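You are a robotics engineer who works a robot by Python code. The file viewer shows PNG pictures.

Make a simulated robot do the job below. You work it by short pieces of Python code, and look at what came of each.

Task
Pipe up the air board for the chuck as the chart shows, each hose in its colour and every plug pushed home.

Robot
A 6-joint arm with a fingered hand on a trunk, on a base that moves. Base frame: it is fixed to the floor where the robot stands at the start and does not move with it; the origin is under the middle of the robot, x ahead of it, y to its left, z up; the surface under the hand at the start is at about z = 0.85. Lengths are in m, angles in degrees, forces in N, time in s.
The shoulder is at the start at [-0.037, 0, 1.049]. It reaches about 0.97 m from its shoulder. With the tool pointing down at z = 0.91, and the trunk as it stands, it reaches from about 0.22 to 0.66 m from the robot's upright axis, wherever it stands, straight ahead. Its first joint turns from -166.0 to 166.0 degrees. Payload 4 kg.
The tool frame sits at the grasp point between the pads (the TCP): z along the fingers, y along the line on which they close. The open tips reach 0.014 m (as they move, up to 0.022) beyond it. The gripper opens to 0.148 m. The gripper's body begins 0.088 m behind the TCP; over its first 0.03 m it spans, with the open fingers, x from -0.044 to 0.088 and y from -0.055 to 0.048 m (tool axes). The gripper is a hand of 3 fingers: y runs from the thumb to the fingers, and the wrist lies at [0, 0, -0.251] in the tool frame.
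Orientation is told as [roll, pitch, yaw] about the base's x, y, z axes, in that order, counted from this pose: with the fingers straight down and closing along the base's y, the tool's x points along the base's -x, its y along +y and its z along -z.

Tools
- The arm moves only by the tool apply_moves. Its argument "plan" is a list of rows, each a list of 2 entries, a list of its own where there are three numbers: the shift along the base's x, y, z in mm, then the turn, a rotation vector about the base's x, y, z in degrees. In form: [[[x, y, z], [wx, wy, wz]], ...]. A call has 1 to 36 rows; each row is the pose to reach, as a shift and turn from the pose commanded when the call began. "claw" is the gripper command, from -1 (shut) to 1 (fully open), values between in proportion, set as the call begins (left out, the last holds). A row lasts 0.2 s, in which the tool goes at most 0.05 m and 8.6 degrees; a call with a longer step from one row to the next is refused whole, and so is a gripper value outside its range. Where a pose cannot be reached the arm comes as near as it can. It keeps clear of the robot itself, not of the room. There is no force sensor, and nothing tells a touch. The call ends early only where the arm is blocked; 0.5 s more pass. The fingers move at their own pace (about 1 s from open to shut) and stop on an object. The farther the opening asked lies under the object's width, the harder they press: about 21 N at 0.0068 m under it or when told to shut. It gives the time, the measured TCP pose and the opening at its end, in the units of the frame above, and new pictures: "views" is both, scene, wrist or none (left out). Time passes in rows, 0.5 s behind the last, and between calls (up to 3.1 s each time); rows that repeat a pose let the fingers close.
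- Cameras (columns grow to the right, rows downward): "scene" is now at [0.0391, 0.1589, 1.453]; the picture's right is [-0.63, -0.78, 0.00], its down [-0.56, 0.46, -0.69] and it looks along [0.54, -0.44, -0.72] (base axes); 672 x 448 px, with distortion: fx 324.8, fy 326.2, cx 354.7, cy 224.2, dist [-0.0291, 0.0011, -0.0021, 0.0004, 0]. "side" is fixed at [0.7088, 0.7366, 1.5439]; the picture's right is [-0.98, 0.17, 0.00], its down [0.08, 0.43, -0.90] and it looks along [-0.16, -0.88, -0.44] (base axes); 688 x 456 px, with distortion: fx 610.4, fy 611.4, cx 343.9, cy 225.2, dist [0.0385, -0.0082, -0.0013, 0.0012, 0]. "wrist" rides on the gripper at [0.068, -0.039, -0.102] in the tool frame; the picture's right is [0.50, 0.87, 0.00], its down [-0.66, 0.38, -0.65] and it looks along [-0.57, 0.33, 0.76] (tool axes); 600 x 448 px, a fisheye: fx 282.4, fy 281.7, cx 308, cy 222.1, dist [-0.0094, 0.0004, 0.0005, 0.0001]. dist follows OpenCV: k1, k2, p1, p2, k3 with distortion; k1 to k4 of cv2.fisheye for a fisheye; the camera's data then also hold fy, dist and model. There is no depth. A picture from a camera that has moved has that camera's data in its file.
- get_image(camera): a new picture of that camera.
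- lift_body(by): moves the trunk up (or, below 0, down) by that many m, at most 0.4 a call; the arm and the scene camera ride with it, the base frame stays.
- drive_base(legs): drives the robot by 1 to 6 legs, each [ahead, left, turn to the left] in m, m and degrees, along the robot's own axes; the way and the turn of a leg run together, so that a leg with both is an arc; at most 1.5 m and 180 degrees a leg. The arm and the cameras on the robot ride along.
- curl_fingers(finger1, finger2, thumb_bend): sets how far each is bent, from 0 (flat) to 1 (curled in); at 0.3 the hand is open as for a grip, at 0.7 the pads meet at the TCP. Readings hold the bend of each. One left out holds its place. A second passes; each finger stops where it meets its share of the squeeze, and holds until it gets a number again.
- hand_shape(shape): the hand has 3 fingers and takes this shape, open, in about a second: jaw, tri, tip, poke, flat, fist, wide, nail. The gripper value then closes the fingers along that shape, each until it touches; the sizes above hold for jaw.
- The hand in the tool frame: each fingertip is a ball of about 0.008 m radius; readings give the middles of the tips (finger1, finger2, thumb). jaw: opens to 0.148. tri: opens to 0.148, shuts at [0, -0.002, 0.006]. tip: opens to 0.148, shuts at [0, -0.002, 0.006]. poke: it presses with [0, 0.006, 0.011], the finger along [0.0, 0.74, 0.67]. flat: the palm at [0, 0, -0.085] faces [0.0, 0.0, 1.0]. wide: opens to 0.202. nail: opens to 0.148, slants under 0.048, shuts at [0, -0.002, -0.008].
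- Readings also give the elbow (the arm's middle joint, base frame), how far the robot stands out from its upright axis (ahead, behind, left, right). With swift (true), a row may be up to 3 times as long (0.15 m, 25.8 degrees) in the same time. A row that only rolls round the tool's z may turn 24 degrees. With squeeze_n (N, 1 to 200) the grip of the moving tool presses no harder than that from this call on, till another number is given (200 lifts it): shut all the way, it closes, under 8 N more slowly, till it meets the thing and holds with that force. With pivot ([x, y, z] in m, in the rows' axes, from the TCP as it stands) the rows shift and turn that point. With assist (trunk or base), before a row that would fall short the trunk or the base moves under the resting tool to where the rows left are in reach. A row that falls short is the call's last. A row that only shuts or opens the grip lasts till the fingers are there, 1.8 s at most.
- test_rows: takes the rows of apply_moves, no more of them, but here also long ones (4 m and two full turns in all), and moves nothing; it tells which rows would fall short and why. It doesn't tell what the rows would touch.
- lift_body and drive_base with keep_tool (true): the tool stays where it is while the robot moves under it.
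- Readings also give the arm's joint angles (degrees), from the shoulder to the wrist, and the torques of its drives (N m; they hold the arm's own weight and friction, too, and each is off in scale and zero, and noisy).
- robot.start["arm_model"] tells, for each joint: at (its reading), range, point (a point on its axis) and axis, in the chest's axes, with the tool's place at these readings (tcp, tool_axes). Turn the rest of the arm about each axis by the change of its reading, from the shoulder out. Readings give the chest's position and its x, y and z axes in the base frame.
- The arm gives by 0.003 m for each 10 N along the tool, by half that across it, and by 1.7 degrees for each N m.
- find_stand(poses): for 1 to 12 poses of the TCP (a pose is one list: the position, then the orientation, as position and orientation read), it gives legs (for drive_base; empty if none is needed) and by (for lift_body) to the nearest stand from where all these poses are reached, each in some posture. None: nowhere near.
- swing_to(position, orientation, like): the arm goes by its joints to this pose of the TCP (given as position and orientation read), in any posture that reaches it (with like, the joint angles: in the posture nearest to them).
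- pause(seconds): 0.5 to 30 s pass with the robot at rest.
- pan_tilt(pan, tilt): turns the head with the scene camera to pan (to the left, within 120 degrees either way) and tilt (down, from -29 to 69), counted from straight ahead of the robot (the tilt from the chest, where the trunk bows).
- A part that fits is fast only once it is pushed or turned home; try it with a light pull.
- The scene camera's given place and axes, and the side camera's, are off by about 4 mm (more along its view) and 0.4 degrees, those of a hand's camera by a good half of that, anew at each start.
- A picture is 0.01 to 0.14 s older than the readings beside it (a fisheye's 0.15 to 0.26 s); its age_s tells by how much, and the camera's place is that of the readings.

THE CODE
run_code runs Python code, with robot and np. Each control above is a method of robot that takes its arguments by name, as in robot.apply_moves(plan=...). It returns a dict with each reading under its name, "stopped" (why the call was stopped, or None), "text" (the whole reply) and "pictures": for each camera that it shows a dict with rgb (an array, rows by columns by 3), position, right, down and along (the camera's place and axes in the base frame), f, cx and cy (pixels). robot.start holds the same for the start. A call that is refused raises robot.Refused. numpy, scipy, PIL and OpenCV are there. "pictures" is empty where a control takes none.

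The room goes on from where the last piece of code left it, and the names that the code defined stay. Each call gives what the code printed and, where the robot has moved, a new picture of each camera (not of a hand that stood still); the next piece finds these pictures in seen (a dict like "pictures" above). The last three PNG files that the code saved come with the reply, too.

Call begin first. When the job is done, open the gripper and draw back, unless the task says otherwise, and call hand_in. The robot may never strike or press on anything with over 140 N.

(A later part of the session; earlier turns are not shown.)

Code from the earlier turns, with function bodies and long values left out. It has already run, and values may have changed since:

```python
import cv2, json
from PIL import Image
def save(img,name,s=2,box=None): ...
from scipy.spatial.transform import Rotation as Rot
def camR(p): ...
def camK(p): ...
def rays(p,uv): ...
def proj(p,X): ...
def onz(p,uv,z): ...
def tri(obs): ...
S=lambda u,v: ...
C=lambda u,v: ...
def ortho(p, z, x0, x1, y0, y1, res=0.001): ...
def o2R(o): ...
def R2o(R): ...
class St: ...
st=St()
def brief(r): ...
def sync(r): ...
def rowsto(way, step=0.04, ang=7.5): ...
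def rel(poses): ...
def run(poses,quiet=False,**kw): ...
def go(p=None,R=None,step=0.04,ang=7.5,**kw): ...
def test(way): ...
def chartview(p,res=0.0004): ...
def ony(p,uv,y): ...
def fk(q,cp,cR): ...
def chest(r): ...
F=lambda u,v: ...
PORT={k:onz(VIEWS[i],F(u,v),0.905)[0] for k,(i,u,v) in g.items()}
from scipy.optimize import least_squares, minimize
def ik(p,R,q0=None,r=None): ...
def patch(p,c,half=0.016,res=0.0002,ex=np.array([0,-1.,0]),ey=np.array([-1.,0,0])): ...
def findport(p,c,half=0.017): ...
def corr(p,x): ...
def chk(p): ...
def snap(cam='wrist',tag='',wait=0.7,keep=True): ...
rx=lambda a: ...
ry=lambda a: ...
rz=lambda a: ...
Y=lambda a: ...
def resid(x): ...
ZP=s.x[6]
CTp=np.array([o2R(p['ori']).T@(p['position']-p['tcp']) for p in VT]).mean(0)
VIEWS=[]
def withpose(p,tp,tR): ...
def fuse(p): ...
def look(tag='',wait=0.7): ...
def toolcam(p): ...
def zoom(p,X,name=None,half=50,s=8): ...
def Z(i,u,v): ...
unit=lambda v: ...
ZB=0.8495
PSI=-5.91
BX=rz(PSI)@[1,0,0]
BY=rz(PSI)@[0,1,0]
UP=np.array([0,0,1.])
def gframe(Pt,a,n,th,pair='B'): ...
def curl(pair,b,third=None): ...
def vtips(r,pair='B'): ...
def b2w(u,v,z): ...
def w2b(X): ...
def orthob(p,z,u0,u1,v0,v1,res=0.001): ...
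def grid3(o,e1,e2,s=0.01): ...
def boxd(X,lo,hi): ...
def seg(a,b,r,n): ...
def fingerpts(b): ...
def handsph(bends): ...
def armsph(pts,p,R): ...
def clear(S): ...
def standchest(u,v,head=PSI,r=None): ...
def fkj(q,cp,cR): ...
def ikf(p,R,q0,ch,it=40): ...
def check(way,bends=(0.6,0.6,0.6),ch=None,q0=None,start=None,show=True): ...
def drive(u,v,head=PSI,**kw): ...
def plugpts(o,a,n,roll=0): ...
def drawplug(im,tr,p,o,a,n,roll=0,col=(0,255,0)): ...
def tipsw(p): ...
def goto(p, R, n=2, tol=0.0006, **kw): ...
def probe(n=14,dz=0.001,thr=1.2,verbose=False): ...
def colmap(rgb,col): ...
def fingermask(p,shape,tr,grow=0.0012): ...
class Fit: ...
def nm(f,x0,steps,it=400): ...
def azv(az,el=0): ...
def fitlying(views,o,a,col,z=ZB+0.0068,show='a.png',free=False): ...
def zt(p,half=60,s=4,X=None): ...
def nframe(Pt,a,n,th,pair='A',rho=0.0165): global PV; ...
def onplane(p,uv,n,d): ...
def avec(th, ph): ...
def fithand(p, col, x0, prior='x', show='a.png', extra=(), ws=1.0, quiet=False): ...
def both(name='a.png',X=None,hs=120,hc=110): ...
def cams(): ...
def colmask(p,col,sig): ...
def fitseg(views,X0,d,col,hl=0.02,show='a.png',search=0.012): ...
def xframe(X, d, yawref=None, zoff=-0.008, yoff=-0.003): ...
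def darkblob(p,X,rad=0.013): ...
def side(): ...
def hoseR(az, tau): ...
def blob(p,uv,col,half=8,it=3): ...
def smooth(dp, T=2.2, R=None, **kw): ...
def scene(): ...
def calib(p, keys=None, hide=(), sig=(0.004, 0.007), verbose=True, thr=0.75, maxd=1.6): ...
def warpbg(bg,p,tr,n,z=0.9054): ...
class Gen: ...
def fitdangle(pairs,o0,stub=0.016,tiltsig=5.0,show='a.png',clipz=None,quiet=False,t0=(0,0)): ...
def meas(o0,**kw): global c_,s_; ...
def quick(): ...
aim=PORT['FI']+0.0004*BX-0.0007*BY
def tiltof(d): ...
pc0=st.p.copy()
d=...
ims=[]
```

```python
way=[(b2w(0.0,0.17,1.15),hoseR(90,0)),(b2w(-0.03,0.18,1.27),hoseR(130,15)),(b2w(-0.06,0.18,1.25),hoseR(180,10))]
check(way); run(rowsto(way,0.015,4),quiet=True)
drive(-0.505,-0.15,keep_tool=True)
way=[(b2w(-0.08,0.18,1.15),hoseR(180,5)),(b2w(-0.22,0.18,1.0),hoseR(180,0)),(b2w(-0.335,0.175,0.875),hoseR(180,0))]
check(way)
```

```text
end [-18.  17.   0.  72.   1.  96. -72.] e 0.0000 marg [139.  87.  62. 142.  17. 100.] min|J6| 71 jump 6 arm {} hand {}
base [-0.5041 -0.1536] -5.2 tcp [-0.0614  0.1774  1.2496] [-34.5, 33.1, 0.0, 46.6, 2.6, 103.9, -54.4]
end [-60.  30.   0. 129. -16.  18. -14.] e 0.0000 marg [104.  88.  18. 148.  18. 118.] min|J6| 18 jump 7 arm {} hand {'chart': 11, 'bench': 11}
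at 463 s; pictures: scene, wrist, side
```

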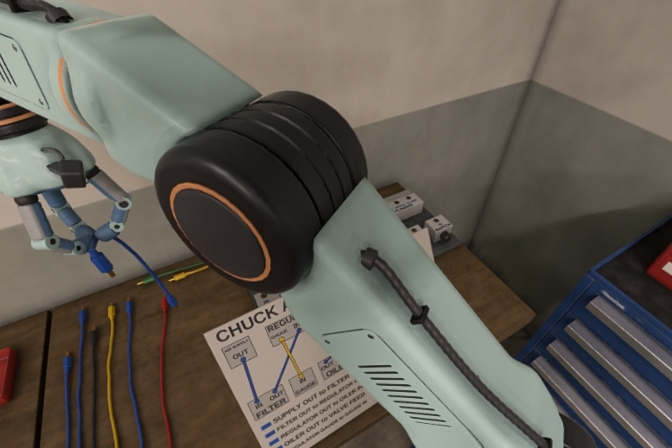

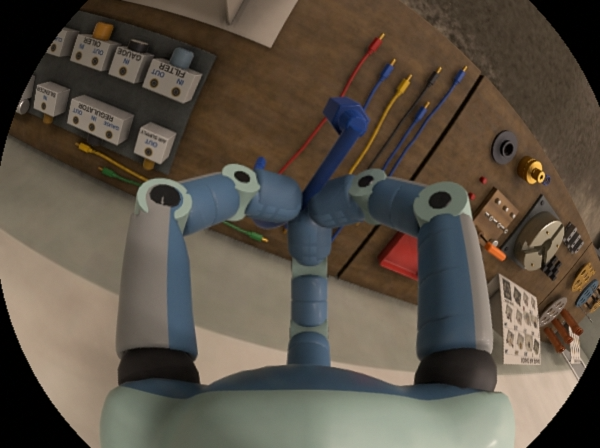

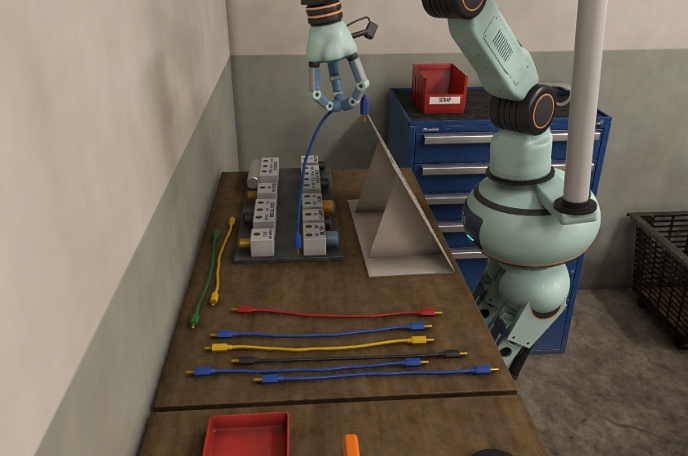

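```python
way=[(b2w(-0.08,0.20,1.13),hoseR(180,5)),(b2w(-0.22,0.205,1.0),hoseR(180,0)),(b2w(-0.328,0.205,0.89),hoseR(180,0)),(b2w(-0.328,0.205,0.858),hoseR(180,0))]
check(way); run(rowsto(way,0.012,4),quiet=True)
go(claw=-0.6,quiet=True); go(st.p+[0,0,0.06],step=0.015,quiet=True)
robot.hand_shape(shape='jaw'); 
go(b2w(-0.375,0.205,0.90),hoseR(180,0),claw=0,quiet=True); a=look(wait=1.0)
both('a.png',b2w(-0.35,0.2,0.85),hs=50,hc=60)
```

```text
end [-61.  35.   0. 124. -15.  19. -14.] e 0.0000 marg [103.  83.  23. 149.  17. 118.] min|J6| 19 jump 7 arm {} hand {'chart': 35, 'bench': -6}
Traceback (most recent call last):
  File "code53", line 7, in <module>
    both('a.png',b2w(-0.35,0.2,0.85),hs=50,hc=60)
    ~~~~^^^^^^^^^^^^^^^^^^^^^^^^^^^^^^^^^^^^^^^^^
  File "code35", line 6, in both
    if name: Image.fromarray(np.hstack([i1[:719,:719],i2[:719,:719]])).save(name)
                             ~~~~~~~~~^^^^^^^^^^^^^^^^^^^^^^^^^^^^^^^
ValueError: all the input array dimensions except for the concatenation axis must match exactly, but along dimension 0, the array at index 0 has size 719 and the array at index 1 has size 600
at 481 s; pictures: scene, wrist, side
```

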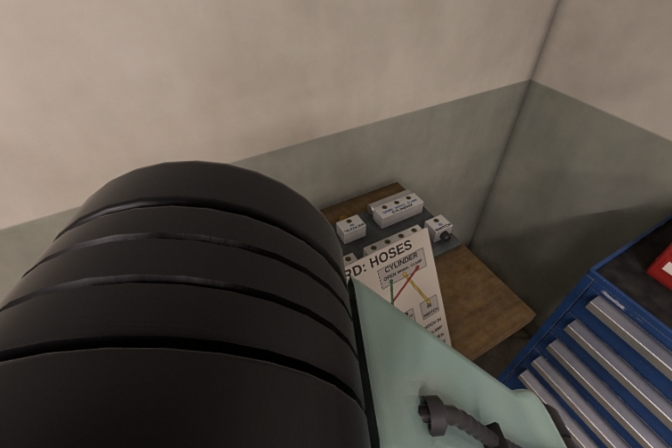

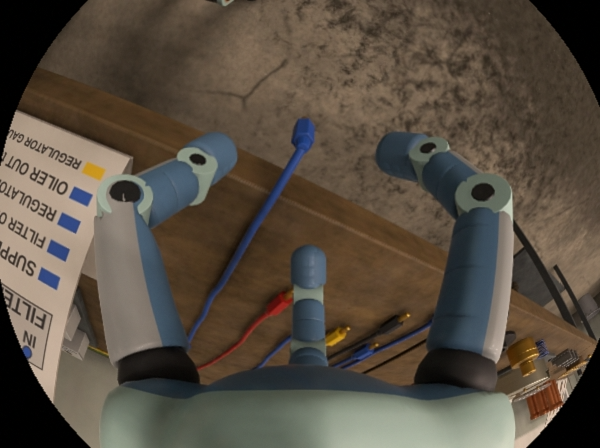

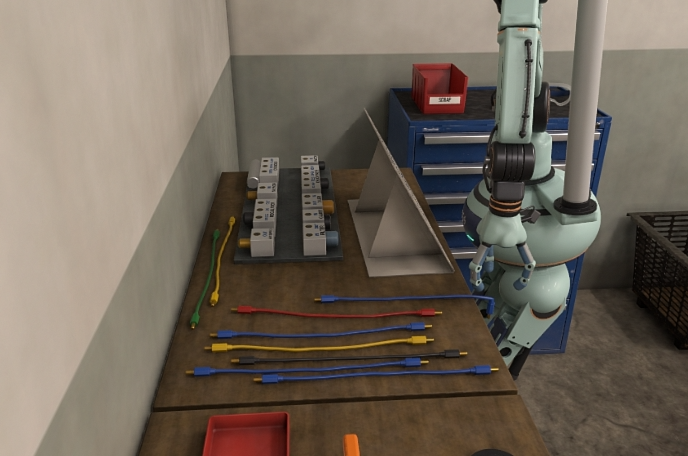

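```python
def zoom(p,X,name=None,half=50,s=8):
    uv=np.clip(proj(p,X)[0],[0,0],p['rgb'].shape[1::-1]); u0,v0=int(round(uv[0]))-half,int(round(uv[1]))-half
    im=cv2.copyMakeBorder(p['rgb'],half*2,half*2,half*2,half*2,cv2.BORDER_CONSTANT)[v0+2*half:v0+4*half,u0+2*half:u0+4*half]
    im=cv2.resize(im,None,fx=s,fy=s,interpolation=cv2.INTER_CUBIC); im=(255*(im/255.)**0.7).astype(np.uint8)
    if name: Image.fromarray(im).save(name)
    return im,(u0,v0,s)
def fitplumb(views,o0,col,show='a.png',tilt=False,steps=0.004,zsig=None,quiet=False):
    o0=np.array(o0,float); Fs=[(Fit(p,o0+[0,0,0.013],col,wstem=0.3,half=60 if p['model']=='fisheye' else 20,sc=4 if p['model']=='fisheye' else 8,mask=p['model']=='fisheye'),1 if p['model']=='fisheye' else 3) for p in views]
    def pose(x):
        a=unit(-UP+(x[4]*BX+x[5]*BY)/57.3) if tilt else -UP
        return x[:3]+0.013*a,a,BX,x[3]
    def cost(x): return -sum(w*f.score(*pose(x)) for f,w in Fs)+(0 if zsig is None else 10*((x[2]-o0[2]-0.013)/zsig)**2)+(0.05*(x[4]**2+x[5]**2) if tilt else 0)
    x0=np.r_[o0+[0,0,0.013],0,[0,0] if tilt else []]; stp=np.r_[[steps]*3,15,[5,5] if tilt else []]
    x,s_=nm(cost,x0,stp); best=None
    for ro in (0,20,40):
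        y=x.copy(); y[3]+=ro; y,s_=nm(cost,y,stp/3,it=200)
        if best is None or s_>best[1]: best=(y,s_)
    x=best[0]; o,a,n,ro=pose(x); ims=[]
    for p in views:
        hf=50 if p['model']=='fisheye' else 20
        im,tr=zoom(p,o-0.013*a,half=hf,s=200/hf); ims.append(drawplug(im,tr,p,o,a,n,ro))
    if show: Image.fromarray(np.hstack(ims)).save(show)
    if not quiet: print('plumb o b',(w2b(o)*1000).round(1),'roll %.0f'%(ro%60),'tilt',x[4:].round(1),'score %.0f'%best[1])
    return dict(o=o,a=a,roll=ro%60,im=np.hstack(ims))
go(b2w(-0.375,0.205,0.885),Y(PSI+30),quiet=True); b=look(wait=1.0); s_=side()
X0,e=tri([(a,(303,132)),(s_,(491,308))]); print(w2b(X0),e)
pl=fitplumb([a,b,s_],X0-[0,0,0.013],'blue')
print('edge',w2b(onz(a,[(180,129),(260,163),(420,245)],ZB)))
save(orthob(b,ZB,-0.42,-0.26,0.10,0.30,0.00025),'b.png',1)
```

```text
[-0.3763  0.2019  0.8213] [0.3, 0.3]
plumb o b [-375.   202.7  808.5] roll 32 tilt [] score 1143
edge [[-0.3542  0.1277  0.8495]
 [-0.3551  0.1832  0.8495]
 [-0.3521  0.3262  0.8495]]
at 484 s; pictures: scene, wrist, side, a.png, b.png
```

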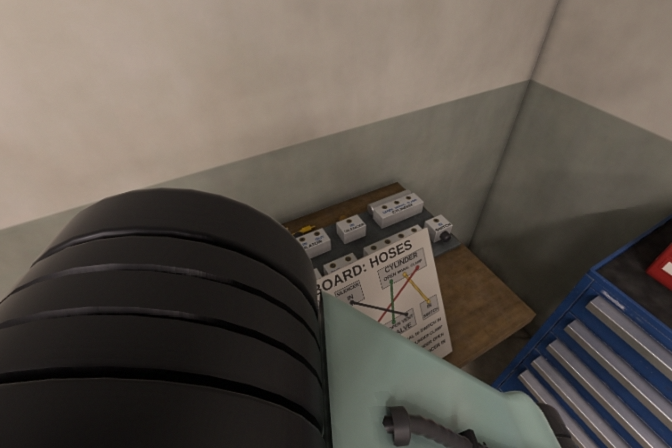

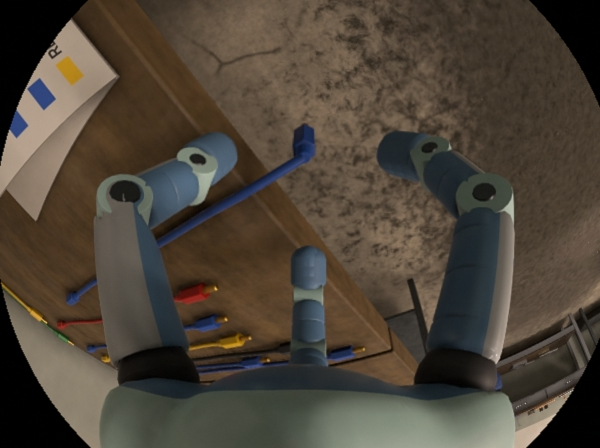

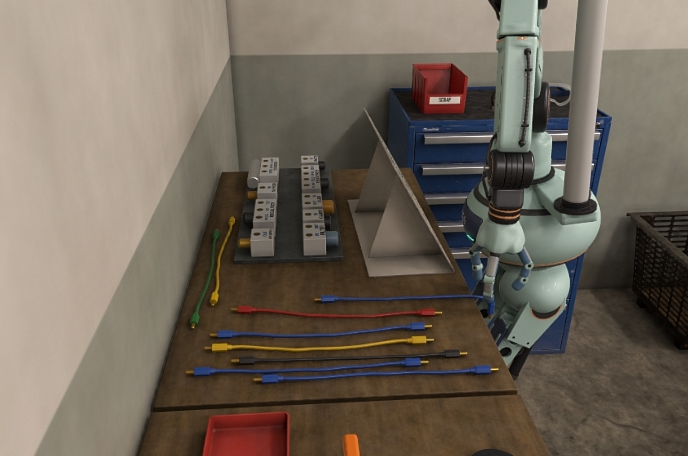

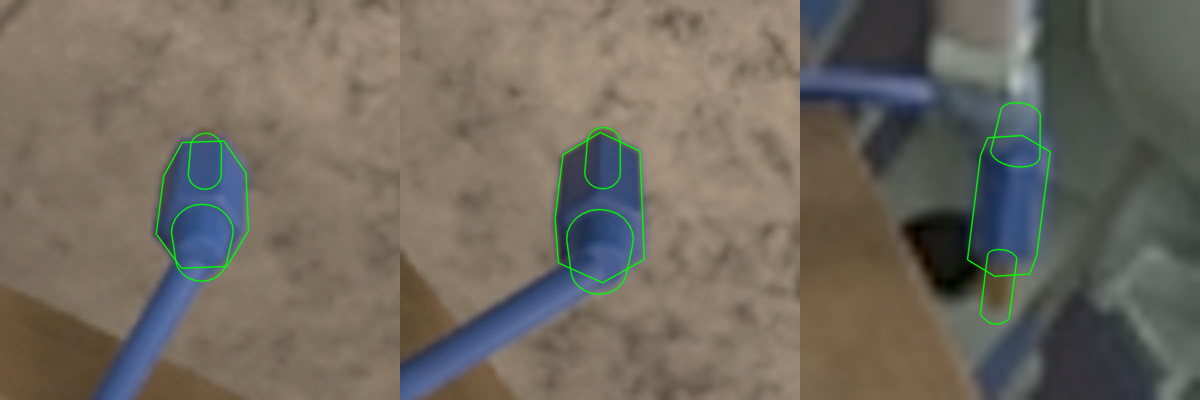

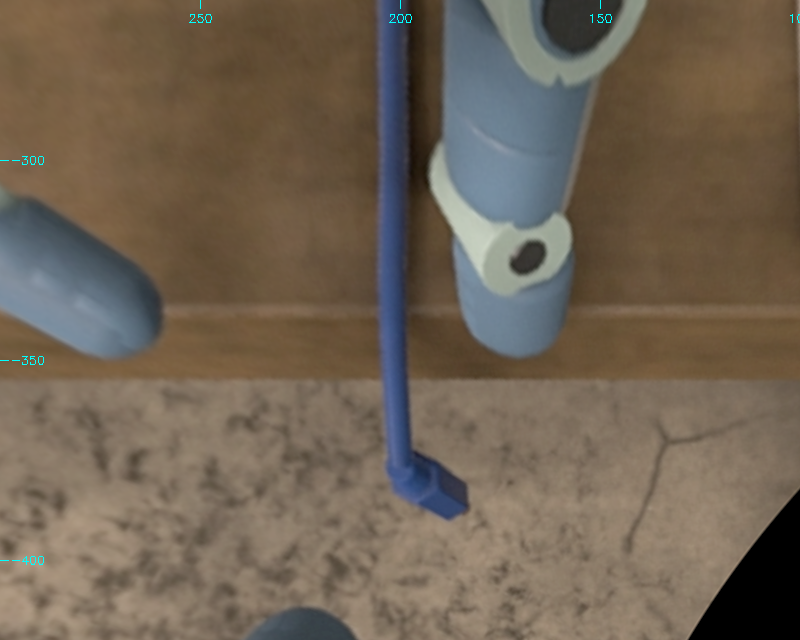

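```python
Rg=Y(PSI+30+12); pg=pl['o']+[0,0,0.017+0.006]
go(pg+[0,0,0.045],Rg,claw=-0.62,quiet=True); a=goto(pg+[0,0,0.03],Rg,n=1); smooth([0,0,-0.03],1.2); a=goto(pg,Rg,n=1); ims=[zt(a)]
go(claw=-1,squeeze_n=6,quiet=True); a=look(); print(vtips(st.r,'A').tolist(),st.r['opening']); ims.append(zt(a))
go(claw=-1,squeeze_n=200,quiet=True); a=look(wait=1); print(vtips(st.r,'A').tolist(),st.r['opening']); ims.append(zt(a))
Image.fromarray(np.hstack(ims)).save('a.png')
save(zoom(side(),pg,half=45,s=7)[0],'b.png',1)
```

```text
[[10.5, 6.4, 5.3], [-11.1, 5.9, 4.8], [0.5, -11.6, 5.6]] 0.0095
[[10.1, 5.9, 5.5], [-11.1, 5.9, 4.8], [-0.6, -10.8, 5.0]] 0.0109
at 493 s; pictures: scene, wrist, side, a.png, b.png
```

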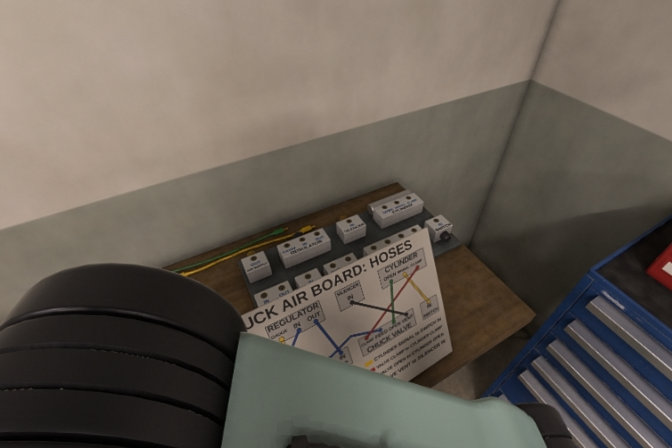

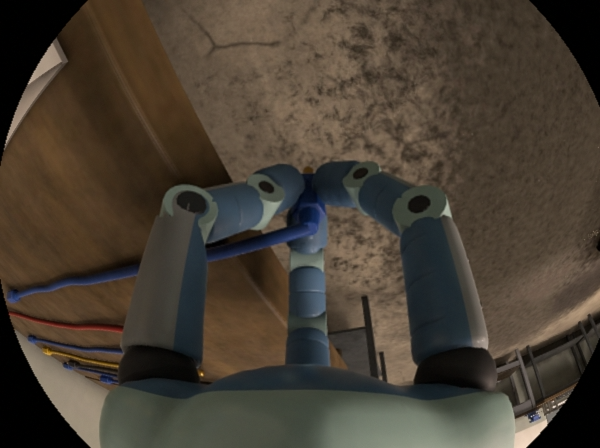

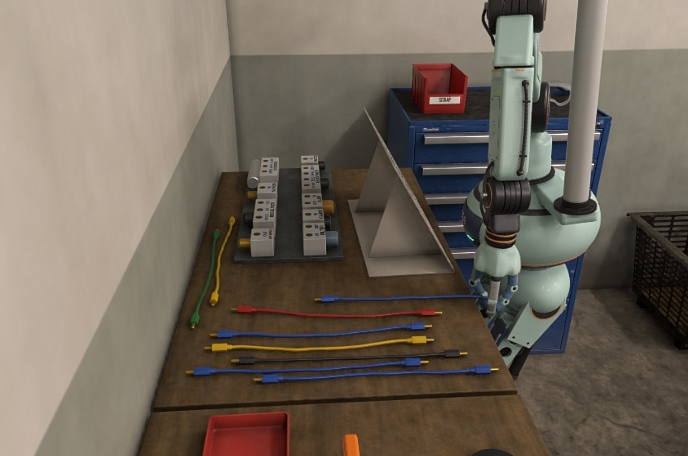

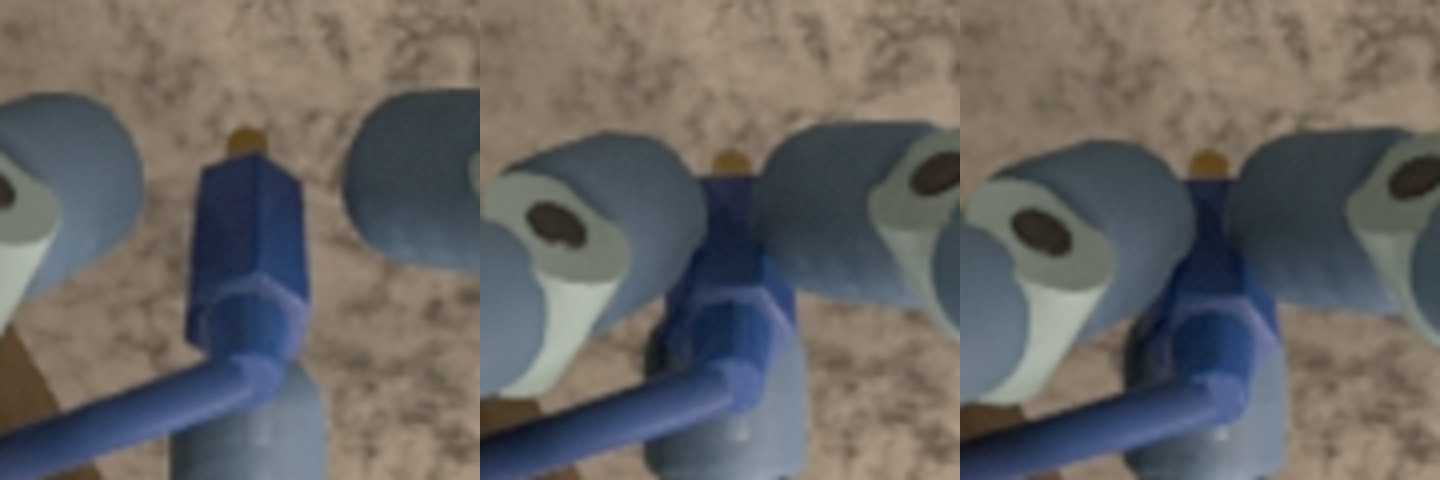

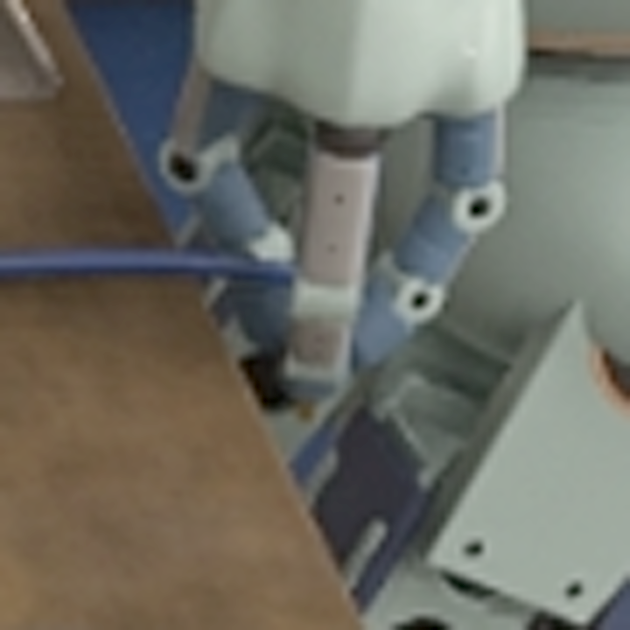

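```python
a0=a; ims=[]
h0=fithand(a,'blue',[0,0,5,0,0,0],prior='c',show=None); ims.append(h0['im'])
for way in ([(st.p+[0,0,0.12],st.R)],[(b2w(-0.2,0.22,1.2),Y(60))]):
    check(way,bends=(.68,)*3); run(rowsto(way,0.015,4),quiet=True); a=look(); h=fithand(a,'blue',h0['x'],prior='c',show=None); ims.append(h['im']); print(st.r['opening'])
Image.fromarray(np.hstack(ims)).save('a.png')
save(zoom(side(),st.p-[0,0,0.05],half=90,s=4)[0],'b.png',1)
```

```text
inhand [-0.5  0.  -1.  -3.1 -0.4 37. ] score 31 o [-0.6  1.  17. ] tip [-0.7  1.8 32.5]
end [-68.  20.   0. 128. -11.  30. -53.] e 0.0000 marg [ 96.  84.  19. 145.  85. 119.] min|J6| 17 jump 5 arm {} hand {'bench': 28}
inhand [-0.2 -0.1 -1.2 -3.1  0.  38.8] score 27 o [-0.2  0.9 16.7] tip [-0.2  1.7 32.2]
0.0109
end [ -52.   13.    0.   87.   -5.   76. -102.] e 0.0000 marg [ 98.  95.  21. 154.  39.  70.] min|J6| 34 jump 5 arm {} hand {}
inhand [-0.8 -0.2 -0.7 -3.7  0.7 37.2] score 25 o [-0.5  1.  17.2] tip [-0.4  2.  32.7]
0.0109
at 502 s; pictures: scene, wrist, side, a.png, b.png
```

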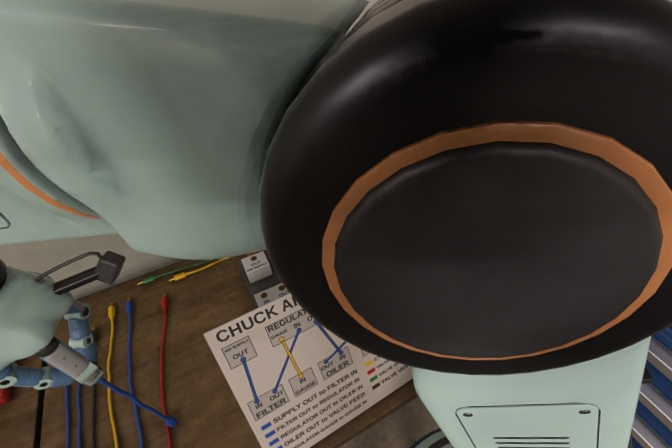

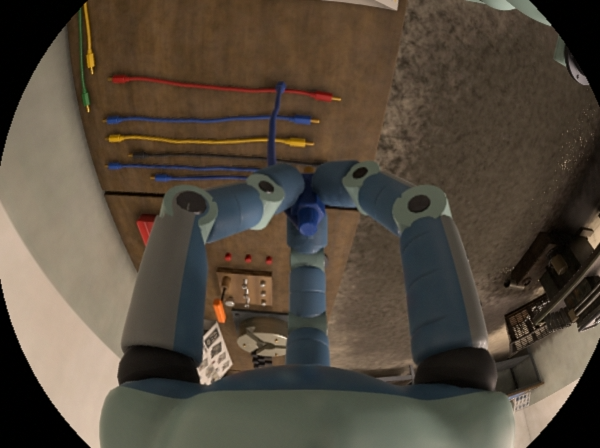

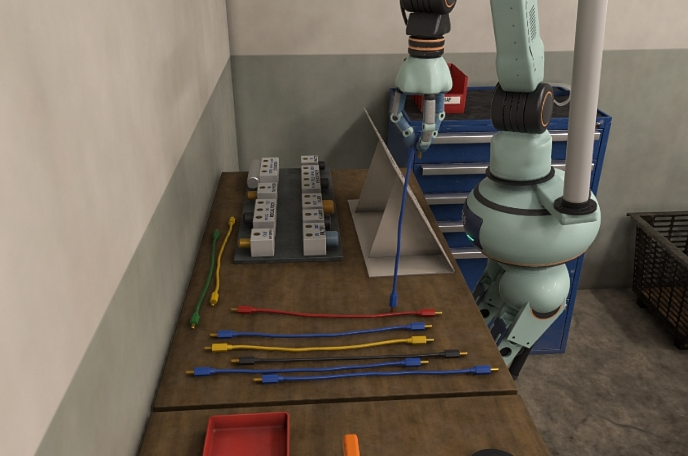

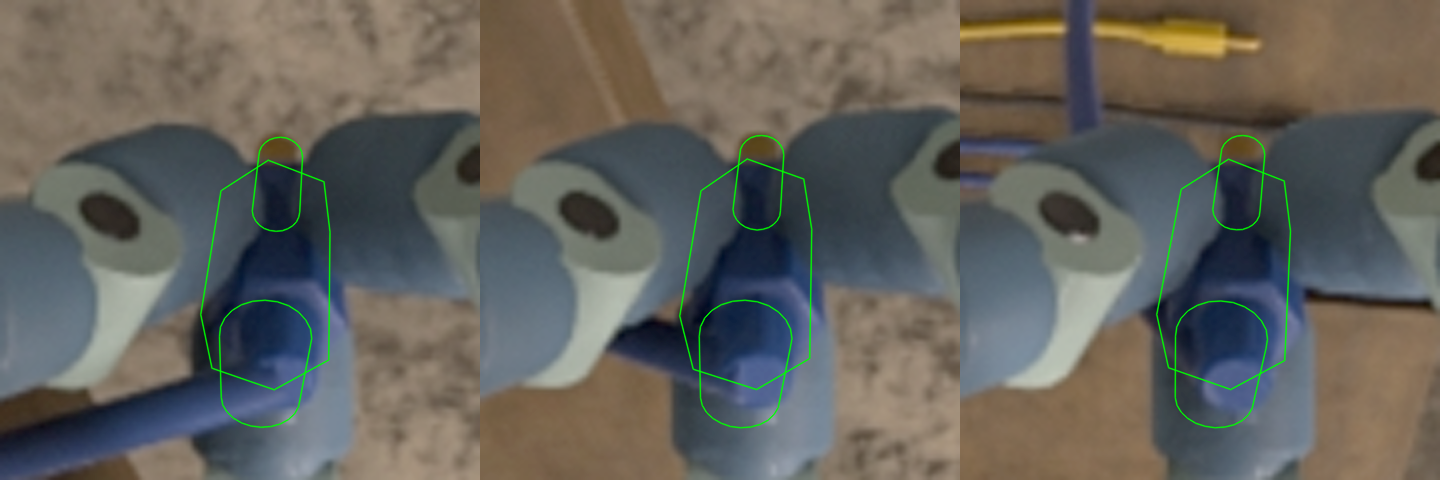

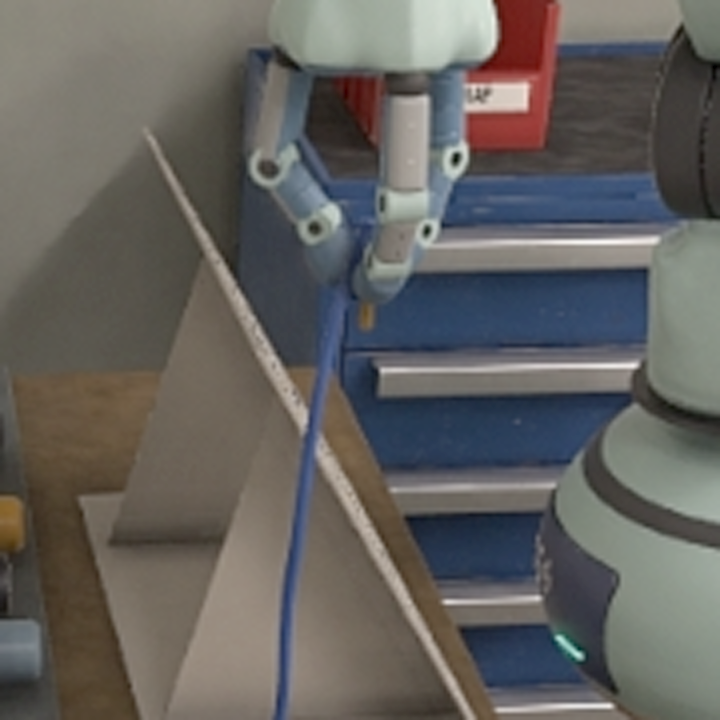

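```python
Ri=Y(85)
way=[(b2w(0.02,0.21,1.23),Y(75)),(b2w(0.02,0.17,1.16),Ri),(b2w(0.01,0.07,1.07),Ri),(b2w(0.0,0.0,0.975),Ri)]
check(way,bends=(.68,)*3); run(rowsto(way,0.012,4),quiet=True); a=look(); a=calib(a,sig=(0.0007,0.0015),thr=0.85)
save(zt(a,60,7),'a.png',1)
both('b.png',st.p+[0,0.08,-0.03],hs=70,hc=70)
```

```text
end [ -16.   32.    0.   94.   -2.   48. -163.] e 0.0085 marg [115.  66.  12. 160.   5.   9.] min|J6| 48 jump 24 arm {} hand {}
!! clock: 509.3
position: [0.6042, -0.3035, 1.2291]
orientation: [0.0, 0.0, 74.7]
opening: 0.0109
shape: jaw
bend: [0.69, 0.68, 0.67]
fingertips: [[0.0098, 0.0051, 0.0045], [-0.0095, 0.0062, 0.0053], [-0.0006, -0.0108, 0.005]]
joint angles: [-35.1, 52.1, 0.0, 13.1, -3.5, 110.1, -135.9]
joint torques: [-1.49, -25.04, 0.1, -5.56, -0.18, 0.01, -0.27]
elbow: [0.3288, -0.4516, 1.3267]
out of reach, approached as far as the arm can: row 19 (row 19: the arm is stretched; short by 0.004 m and 0.0 degrees)
joints allow a turn about the tool's z of: [300.0, -30.0]
trunk travel left (down, up): [-0.3, 0.017]
robot x, y, heading: [0.0497, -0.6109, -5.2]
stands out: [0.583, 0.26, 0.411, 0.26]
chest position: [0.0056, -0.6071, 1.1558]
chest axes: [[0.9913, -0.0865, -0.0988], [0.0869, 0.9962, 0.0002], [0.0985, -0.0088, 0.9951]]
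head pan, tilt: [-30.0, 45.1]
Traceback (most recent call last):
  File "code57", line 4, in <module>
    check(way,bends=(.68,)*3); run(rowsto(way,0.012,4),quiet=True); a=look(); a=calib(a,sig=(0.0007,0.0015),thr=0.85)
                               ~~~^^^^^^^^^^^^^^^^^^^^^^^^^^^^^^^^
  File "code4", line 31, in run
    print('!!',r['text']); sync(r); raise RuntimeError('stopped')
                                    ^^^^^^^^^^^^^^^^^^^^^^^^^^^^^
RuntimeError: stopped
at 509 s; pictures: scene, wrist, side
```

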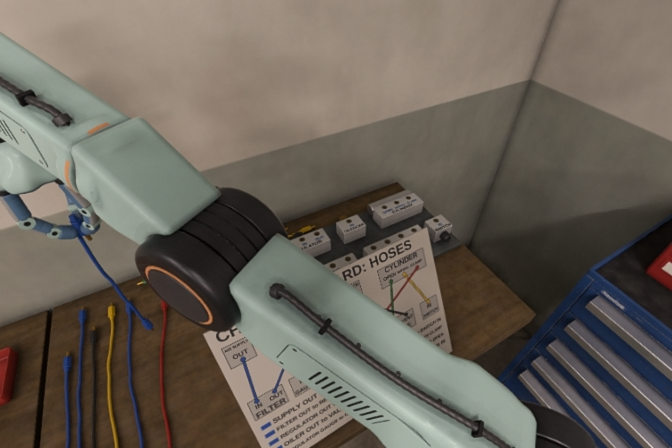

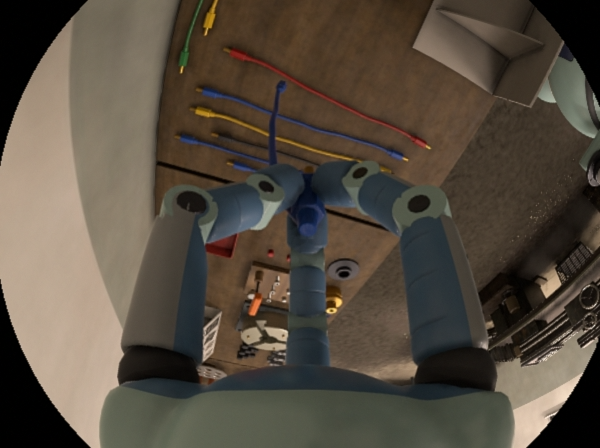

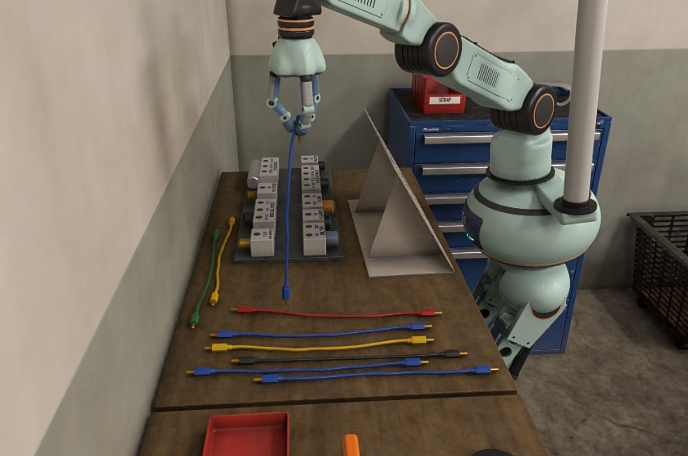

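```python
def mv(way,step=0.02,ang=5,bends=(.68,)*3,hmin=None,amin=0.02,show=False,**kw):
    way=[(np.array(p,float),o2R(R) if np.shape(R)==(3,) else R) for p,R in way]
    c=check(way,bends=bends,show=show); bad=[]
    if c['e']>0.0005: bad.append('reach')
    if c['marg'].min()<3: bad.append('limit')
    if c['jump']>35: bad.append('jump')
    if min(c['arm'].values())<amin: bad.append('arm')
    hm={'chart':0.012,'wall':0.008,'blocks':0.0,'bench':0.0,'plugs':-0.002}; hm.update(hmin or {})
    for k,v in c['hand'].items():
        if v<hm[k]: bad.append('hand-'+k)
    if bad: 
        if not show: check(way,bends=bends)
        raise RuntimeError('refused by my check: '+str(bad))
    return run(rowsto(way,step,ang),quiet=True,**kw)
mv([(st.p+[-0.02,-0.02,-0.0],st.R)],hmin={}) if False else go(st.p+[-0.02,-0.02,0],quiet=True)
drive(-0.505,0.05,keep_tool=True)
Ri=Y(75)
mv([(b2w(0.0,0.27,1.235),Y(70)),(b2w(0.0,0.22,1.17),Ri),(b2w(0.0,0.10,1.08),Ri),(b2w(0.0,0.0,0.975),Ri)],step=0.012,show=True)
a=look(); a=calib(a,sig=(0.0007,0.0015),thr=0.85)
save(zt(a,60,7),'a.png',1)
both('b.png',st.p+[0,0.08,-0.03],hs=70,hc=70)
```

```text
base [-0.505   0.0507] -4.9 tcp [-0.0023  0.1869  1.2296] [-15.0, 18.6, 0.0, 71.9, -1.5, 84.0, -154.6]
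end [   7.   29.    0.   99.    1.   46. -177.] e 0.0000 marg [141.  89.  48. 162.  27.  -5.] min|J6| 46 jump 6 arm {} hand {}
Traceback (most recent call last):
  File "code58", line 19, in <module>
    mv([(b2w(0.0,0.27,1.235),Y(70)),(b2w(0.0,0.22,1.17),Ri),(b2w(0.0,0.10,1.08),Ri),(b2w(0.0,0.0,0.975),Ri)],step=0.012,show=True)
    ~~^^^^^^^^^^^^^^^^^^^^^^^^^^^^^^^^^^^^^^^^^^^^^^^^^^^^^^^^^^^^^^^^^^^^^^^^^^^^^^^^^^^^^^^^^^^^^^^^^^^^^^^^^^^^^^^^^^^^^^^^^^^^
  File "code58", line 14, in mv
    raise RuntimeError('refused by my check: '+str(bad))
RuntimeError: refused by my check: ['limit']
at 519 s; pictures: scene, wrist, side
```

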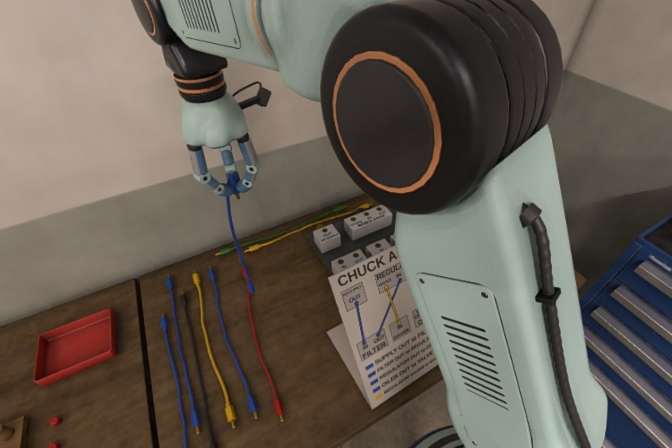

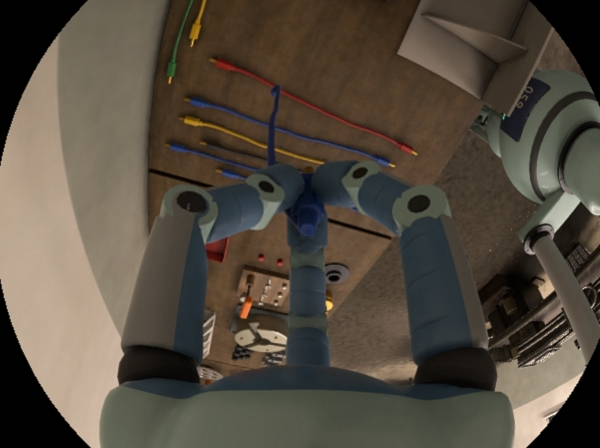

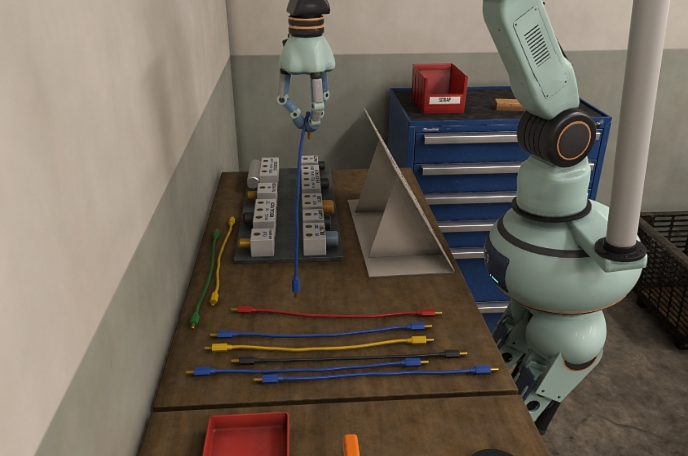

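```python
Ri=Y(110); pq=b2w(0.0,0.26,1.25)
mv([(pq,Y(60)),(pq,Y(-60)),(pq,Y(-180)),(pq,Ri)],ang=8,show=True); robot.pause(seconds=3)
mv([(b2w(0.0,0.27,1.22),Ri),(b2w(0.0,0.22,1.17),Ri),(b2w(0.0,0.10,1.08),Ri),(b2w(0.0,0.0,0.975),Ri)],step=0.012,show=True)
a=look(); a=calib(a,sig=(0.0007,0.0015),thr=0.85)
save(zt(a,60,7),'a.png',1)
both('b.png',st.p+[0,0.08,-0.03],hs=70,hc=70)
```

```text
end [-23.  24.   0.  61.  -2.  90. 177.] e 0.0000 marg [141.  94.  59. 162.  25.  -5.] min|J6| 86 jump 7 arm {} hand {}
Traceback (most recent call last):
  File "code59", line 3, in <module>
    mv([(pq,Y(60)),(pq,Y(-60)),(pq,Y(-180)),(pq,Ri)],ang=8,show=True); robot.pause(seconds=3)
    ~~^^^^^^^^^^^^^^^^^^^^^^^^^^^^^^^^^^^^^^^^^^^^^^^^^^^^^^^^^^^^^^^
  File "code58", line 14, in mv
    raise RuntimeError('refused by my check: '+str(bad))
RuntimeError: refused by my check: ['limit']
at 519 s; pictures: none, as the robot has not moved
```

```python
Ri=Y(115); pq=b2w(0.0,0.26,1.25)
mv([(pq,Y(60)),(pq,Y(-60)),(pq,Y(-170)),(pq,Y(132))],ang=8,show=True); robot.pause(seconds=3)
mv([(b2w(0.0,0.27,1.22),Y(132)),(b2w(0.0,0.22,1.17),Y(130)),(b2w(0.0,0.10,1.08),Y(120)),(b2w(0.0,0.0,0.975),Ri)],step=0.012,show=True)
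a=look(); a=calib(a,sig=(0.0007,0.0015),thr=0.85)
save(zt(a,60,7),'a.png',1)
both('b.png',st.p+[0,0.08,-0.03],hs=70,hc=70)
```

```text
end [-23.  24.   0.  61.  -2.  90. 155.] e 0.0000 marg [141.  94.  59. 162.  25.  17.] min|J6| 86 jump 7 arm {} hand {}
end [  7.  29.   0.  99.   1.  46. 143.] e 0.0000 marg [141.  89.  48. 162.  27.  15.] min|J6| 46 jump 5 arm {} hand {}
calib ['FI', 'FO', 'GI', 'OO'] res px 0.04 [-0.7  0.1  0.3] [-0.02 -0.03 -0.04]
at 542 s; pictures: scene, wrist, side, a.png, b.png
```

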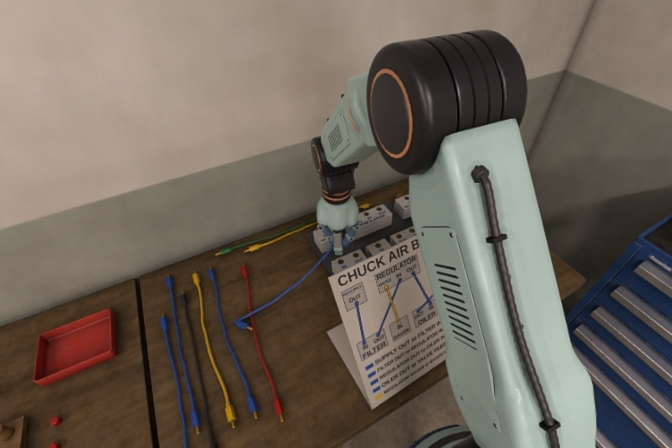

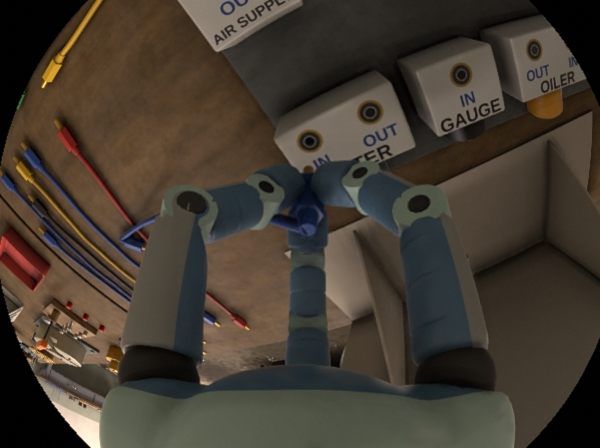

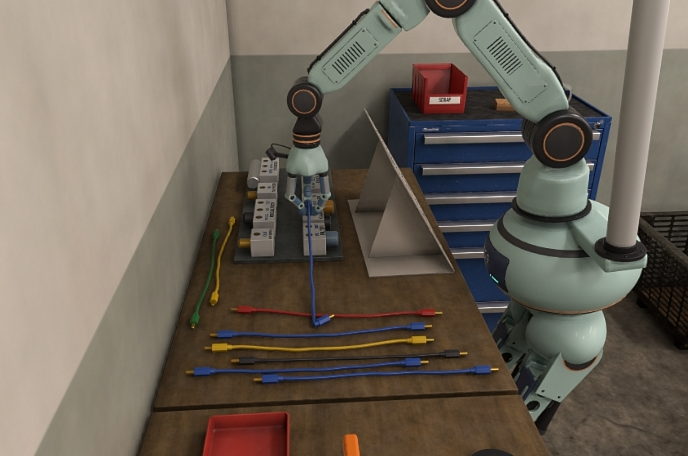

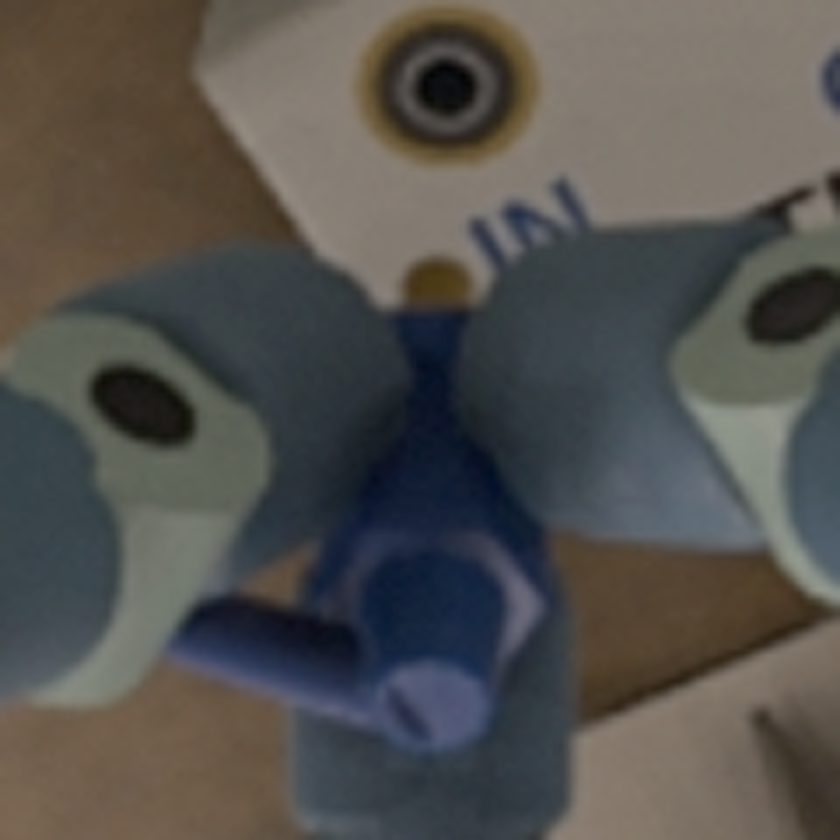

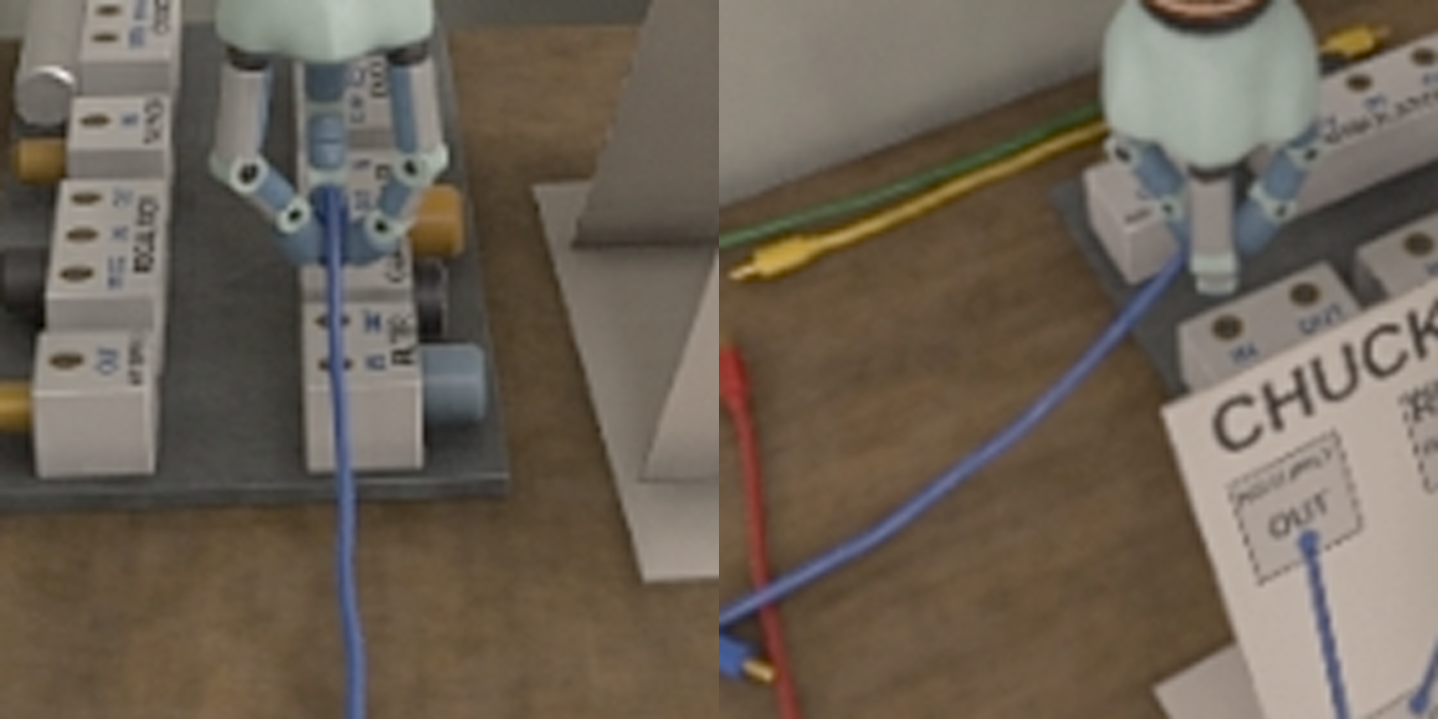

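```python
def unz(tr,u,v): return (tr[0]+(u+.5)/tr[2]-.5,tr[1]+(v+.5)/tr[2]-.5)
# cone end of the lying plug, from the four early views
V4=VIEWS[:4]; tr4=[(221,170,7),(203,158,7),(274,88,7),(251,166,7)]
Xc,e=tri([(V4[1],unz(tr4[1],1133-630,153)),(V4[3],unz(tr4[3],1232-630,944-630)),(V4[0],unz(tr4[0],287,112))]); print(Xc,e,'cone end to front face',np.linalg.norm((Xc-[0.7108,-0.3436,0])[:2]))
def handmarks(p,uv_top,uv_tip,L=0.0505,cen=None):
    pc=toolcam(p); r1=rays(pc,uv_top)[0]; r2=rays(pc,uv_tip)[0]; c=p['tips'].mean(0) if cen is None else cen
    def f(x):
        A=CTp+x[0]*r1; B=CTp+x[1]*r2; a=unit(B-A); q=A+a*np.dot(c-A,a)
        return np.r_[(np.linalg.norm(B-A)-L)/0.0002,(q-c)/0.0005]
    s=least_squares(f,[0.118,0.16]); A=CTp+s.x[0]*r1; B=CTp+s.x[1]*r2; a=unit(B-A)
    print('top',(A*1000).round(1),'tip',(B*1000).round(1),'tilt x,y',np.degrees(a[:2]).round(1),'res',s.fun.round(1)); return A,B,a
im,tr=zoom(a,a['tp']+a['tR']@[0,0,0.012],half=60,s=7)
A_,B_,a_=handmarks(a,unz(tr,432,705),unz(tr,438,288))
print(a['tips'].mean(0))
```

```text
[ 0.6758 -0.34    0.8572] [0.7, 0.5, 0.3] cone end to front face 0.0351766554020787
top [  0.7   0.2 -17.7] tip [-0.4  1.3 32.8] tilt x,y [-1.3  1.3] res [ 0.   0.6  1.  -0. ]
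[-0.0001  0.0002  0.0049]
at 542 s; pictures: none, as the robot has not moved
```

```python
def wlook(hide=(),wait=0.6,verbose=False):
    v=look(wait=wait); VIEWS.pop(); v=calib(v,hide=hide,sig=(0.0007,0.0015),thr=0.85,verbose=verbose,maxd=0.35); return v
def servo(Bt,at,target,hide=(),n=4,tol=0.00025,rot=True):
    for i in range(n+1):
        v=wlook(hide=hide); tip=v['tp']+v['tR']@Bt; aw=v['tR']@at; e=target-tip; rv=np.cross(aw,-UP)
        print('  tip-port',(np.r_[-e@BX,-e@BY,tip[2]-ZP]*1000).round(2),'tilt',np.degrees([aw@BX,aw@BY]).round(1))
        if i==n or (np.linalg.norm(e[:2])<tol and abs(e[2])<0.001 and (not rot or np.linalg.norm(rv)<0.012)): break
        dR=Rot.from_rotvec(rv).as_matrix() if rot and np.linalg.norm(rv)>0.008 else np.eye(3)
        Rn=dR@st.R; go(st.p+e-(Rn-st.R)@Bt,Rn,step=0.01,quiet=True)
    return v
def fz(r,r0):
    cp,cR=chest(r); pp,RR,pts,axs=fkj(np.array(r['joint angles']),cp,cR); J=np.cross(axs,pp-pts)[[0,1,3]]
    return -np.linalg.solve(J,(np.array(r['joint torques'])-np.array(r0['joint torques']))[[0,1,3]])
v=servo(B_,a_,PORT['FI']+[0,0,0.010])
v=servo(B_,a_,PORT['FI']+[0,0,0.003],hide=('FI',),n=2)
ims=[zt(v,40,4)]; r0=None
for i in range(5):
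    go(st.p-[0,0,0.002],quiet=True); v=wlook(hide=('FI',)); tip=v['tp']+v['tR']@B_; r0=r0 or st.r
    print('cmd %.1f'%(st.p[2]*1000),'tip',((w2b(tip)-w2b(PORT['FI']))*1000).round(1),'F',fz(st.r,r0).round(1),st.r['opening']); ims.append(zt(v,40,4))
Image.fromarray(np.vstack([np.hstack(ims[:3]),np.hstack(ims[3:])])).save('a.png')
```

```text
tip-port [-0.36  1.2  36.69] tilt [-1.7  0.4]
  tip-port [-0.21 -0.84  9.48] tilt [-0.1  0.1]
  tip-port [-0.35 -0.05  9.84] tilt [-0.1  0.1]
  tip-port [ 0.23  0.81 10.93] tilt [-0.1  0.1]
  tip-port [ 0.54 -0.6   9.75] tilt [-0.2  0.1]
  tip-port [ 0.53 -0.58  9.76] tilt [-0.2  0.1]
  tip-port [-0.57 -0.24  2.38] tilt [-0.2  0.2]
  tip-port [-0.03  0.63  2.4 ] tilt [-0.1  0.2]
cmd 939.9 tip [-0.1  0.6  1.3] F [0. 0. 0.] 0.0109
cmd 937.9 tip [-0.2  0.5 -0.7] F [0.  0.  0.1] 0.0109
cmd 935.9 tip [-0.3  0.2 -2.9] F [-0.3 -0.8  1.1] 0.0109
cmd 933.9 tip [-0.5  0.1 -4.1] F [ 0.2 -0.5  2.6] 0.011
cmd 931.9 tip [-0.1  0.5 -5.1] F [-0.6 -1.2  4.6] 0.011
at 556 s; pictures: scene, wrist, side, a.png
```

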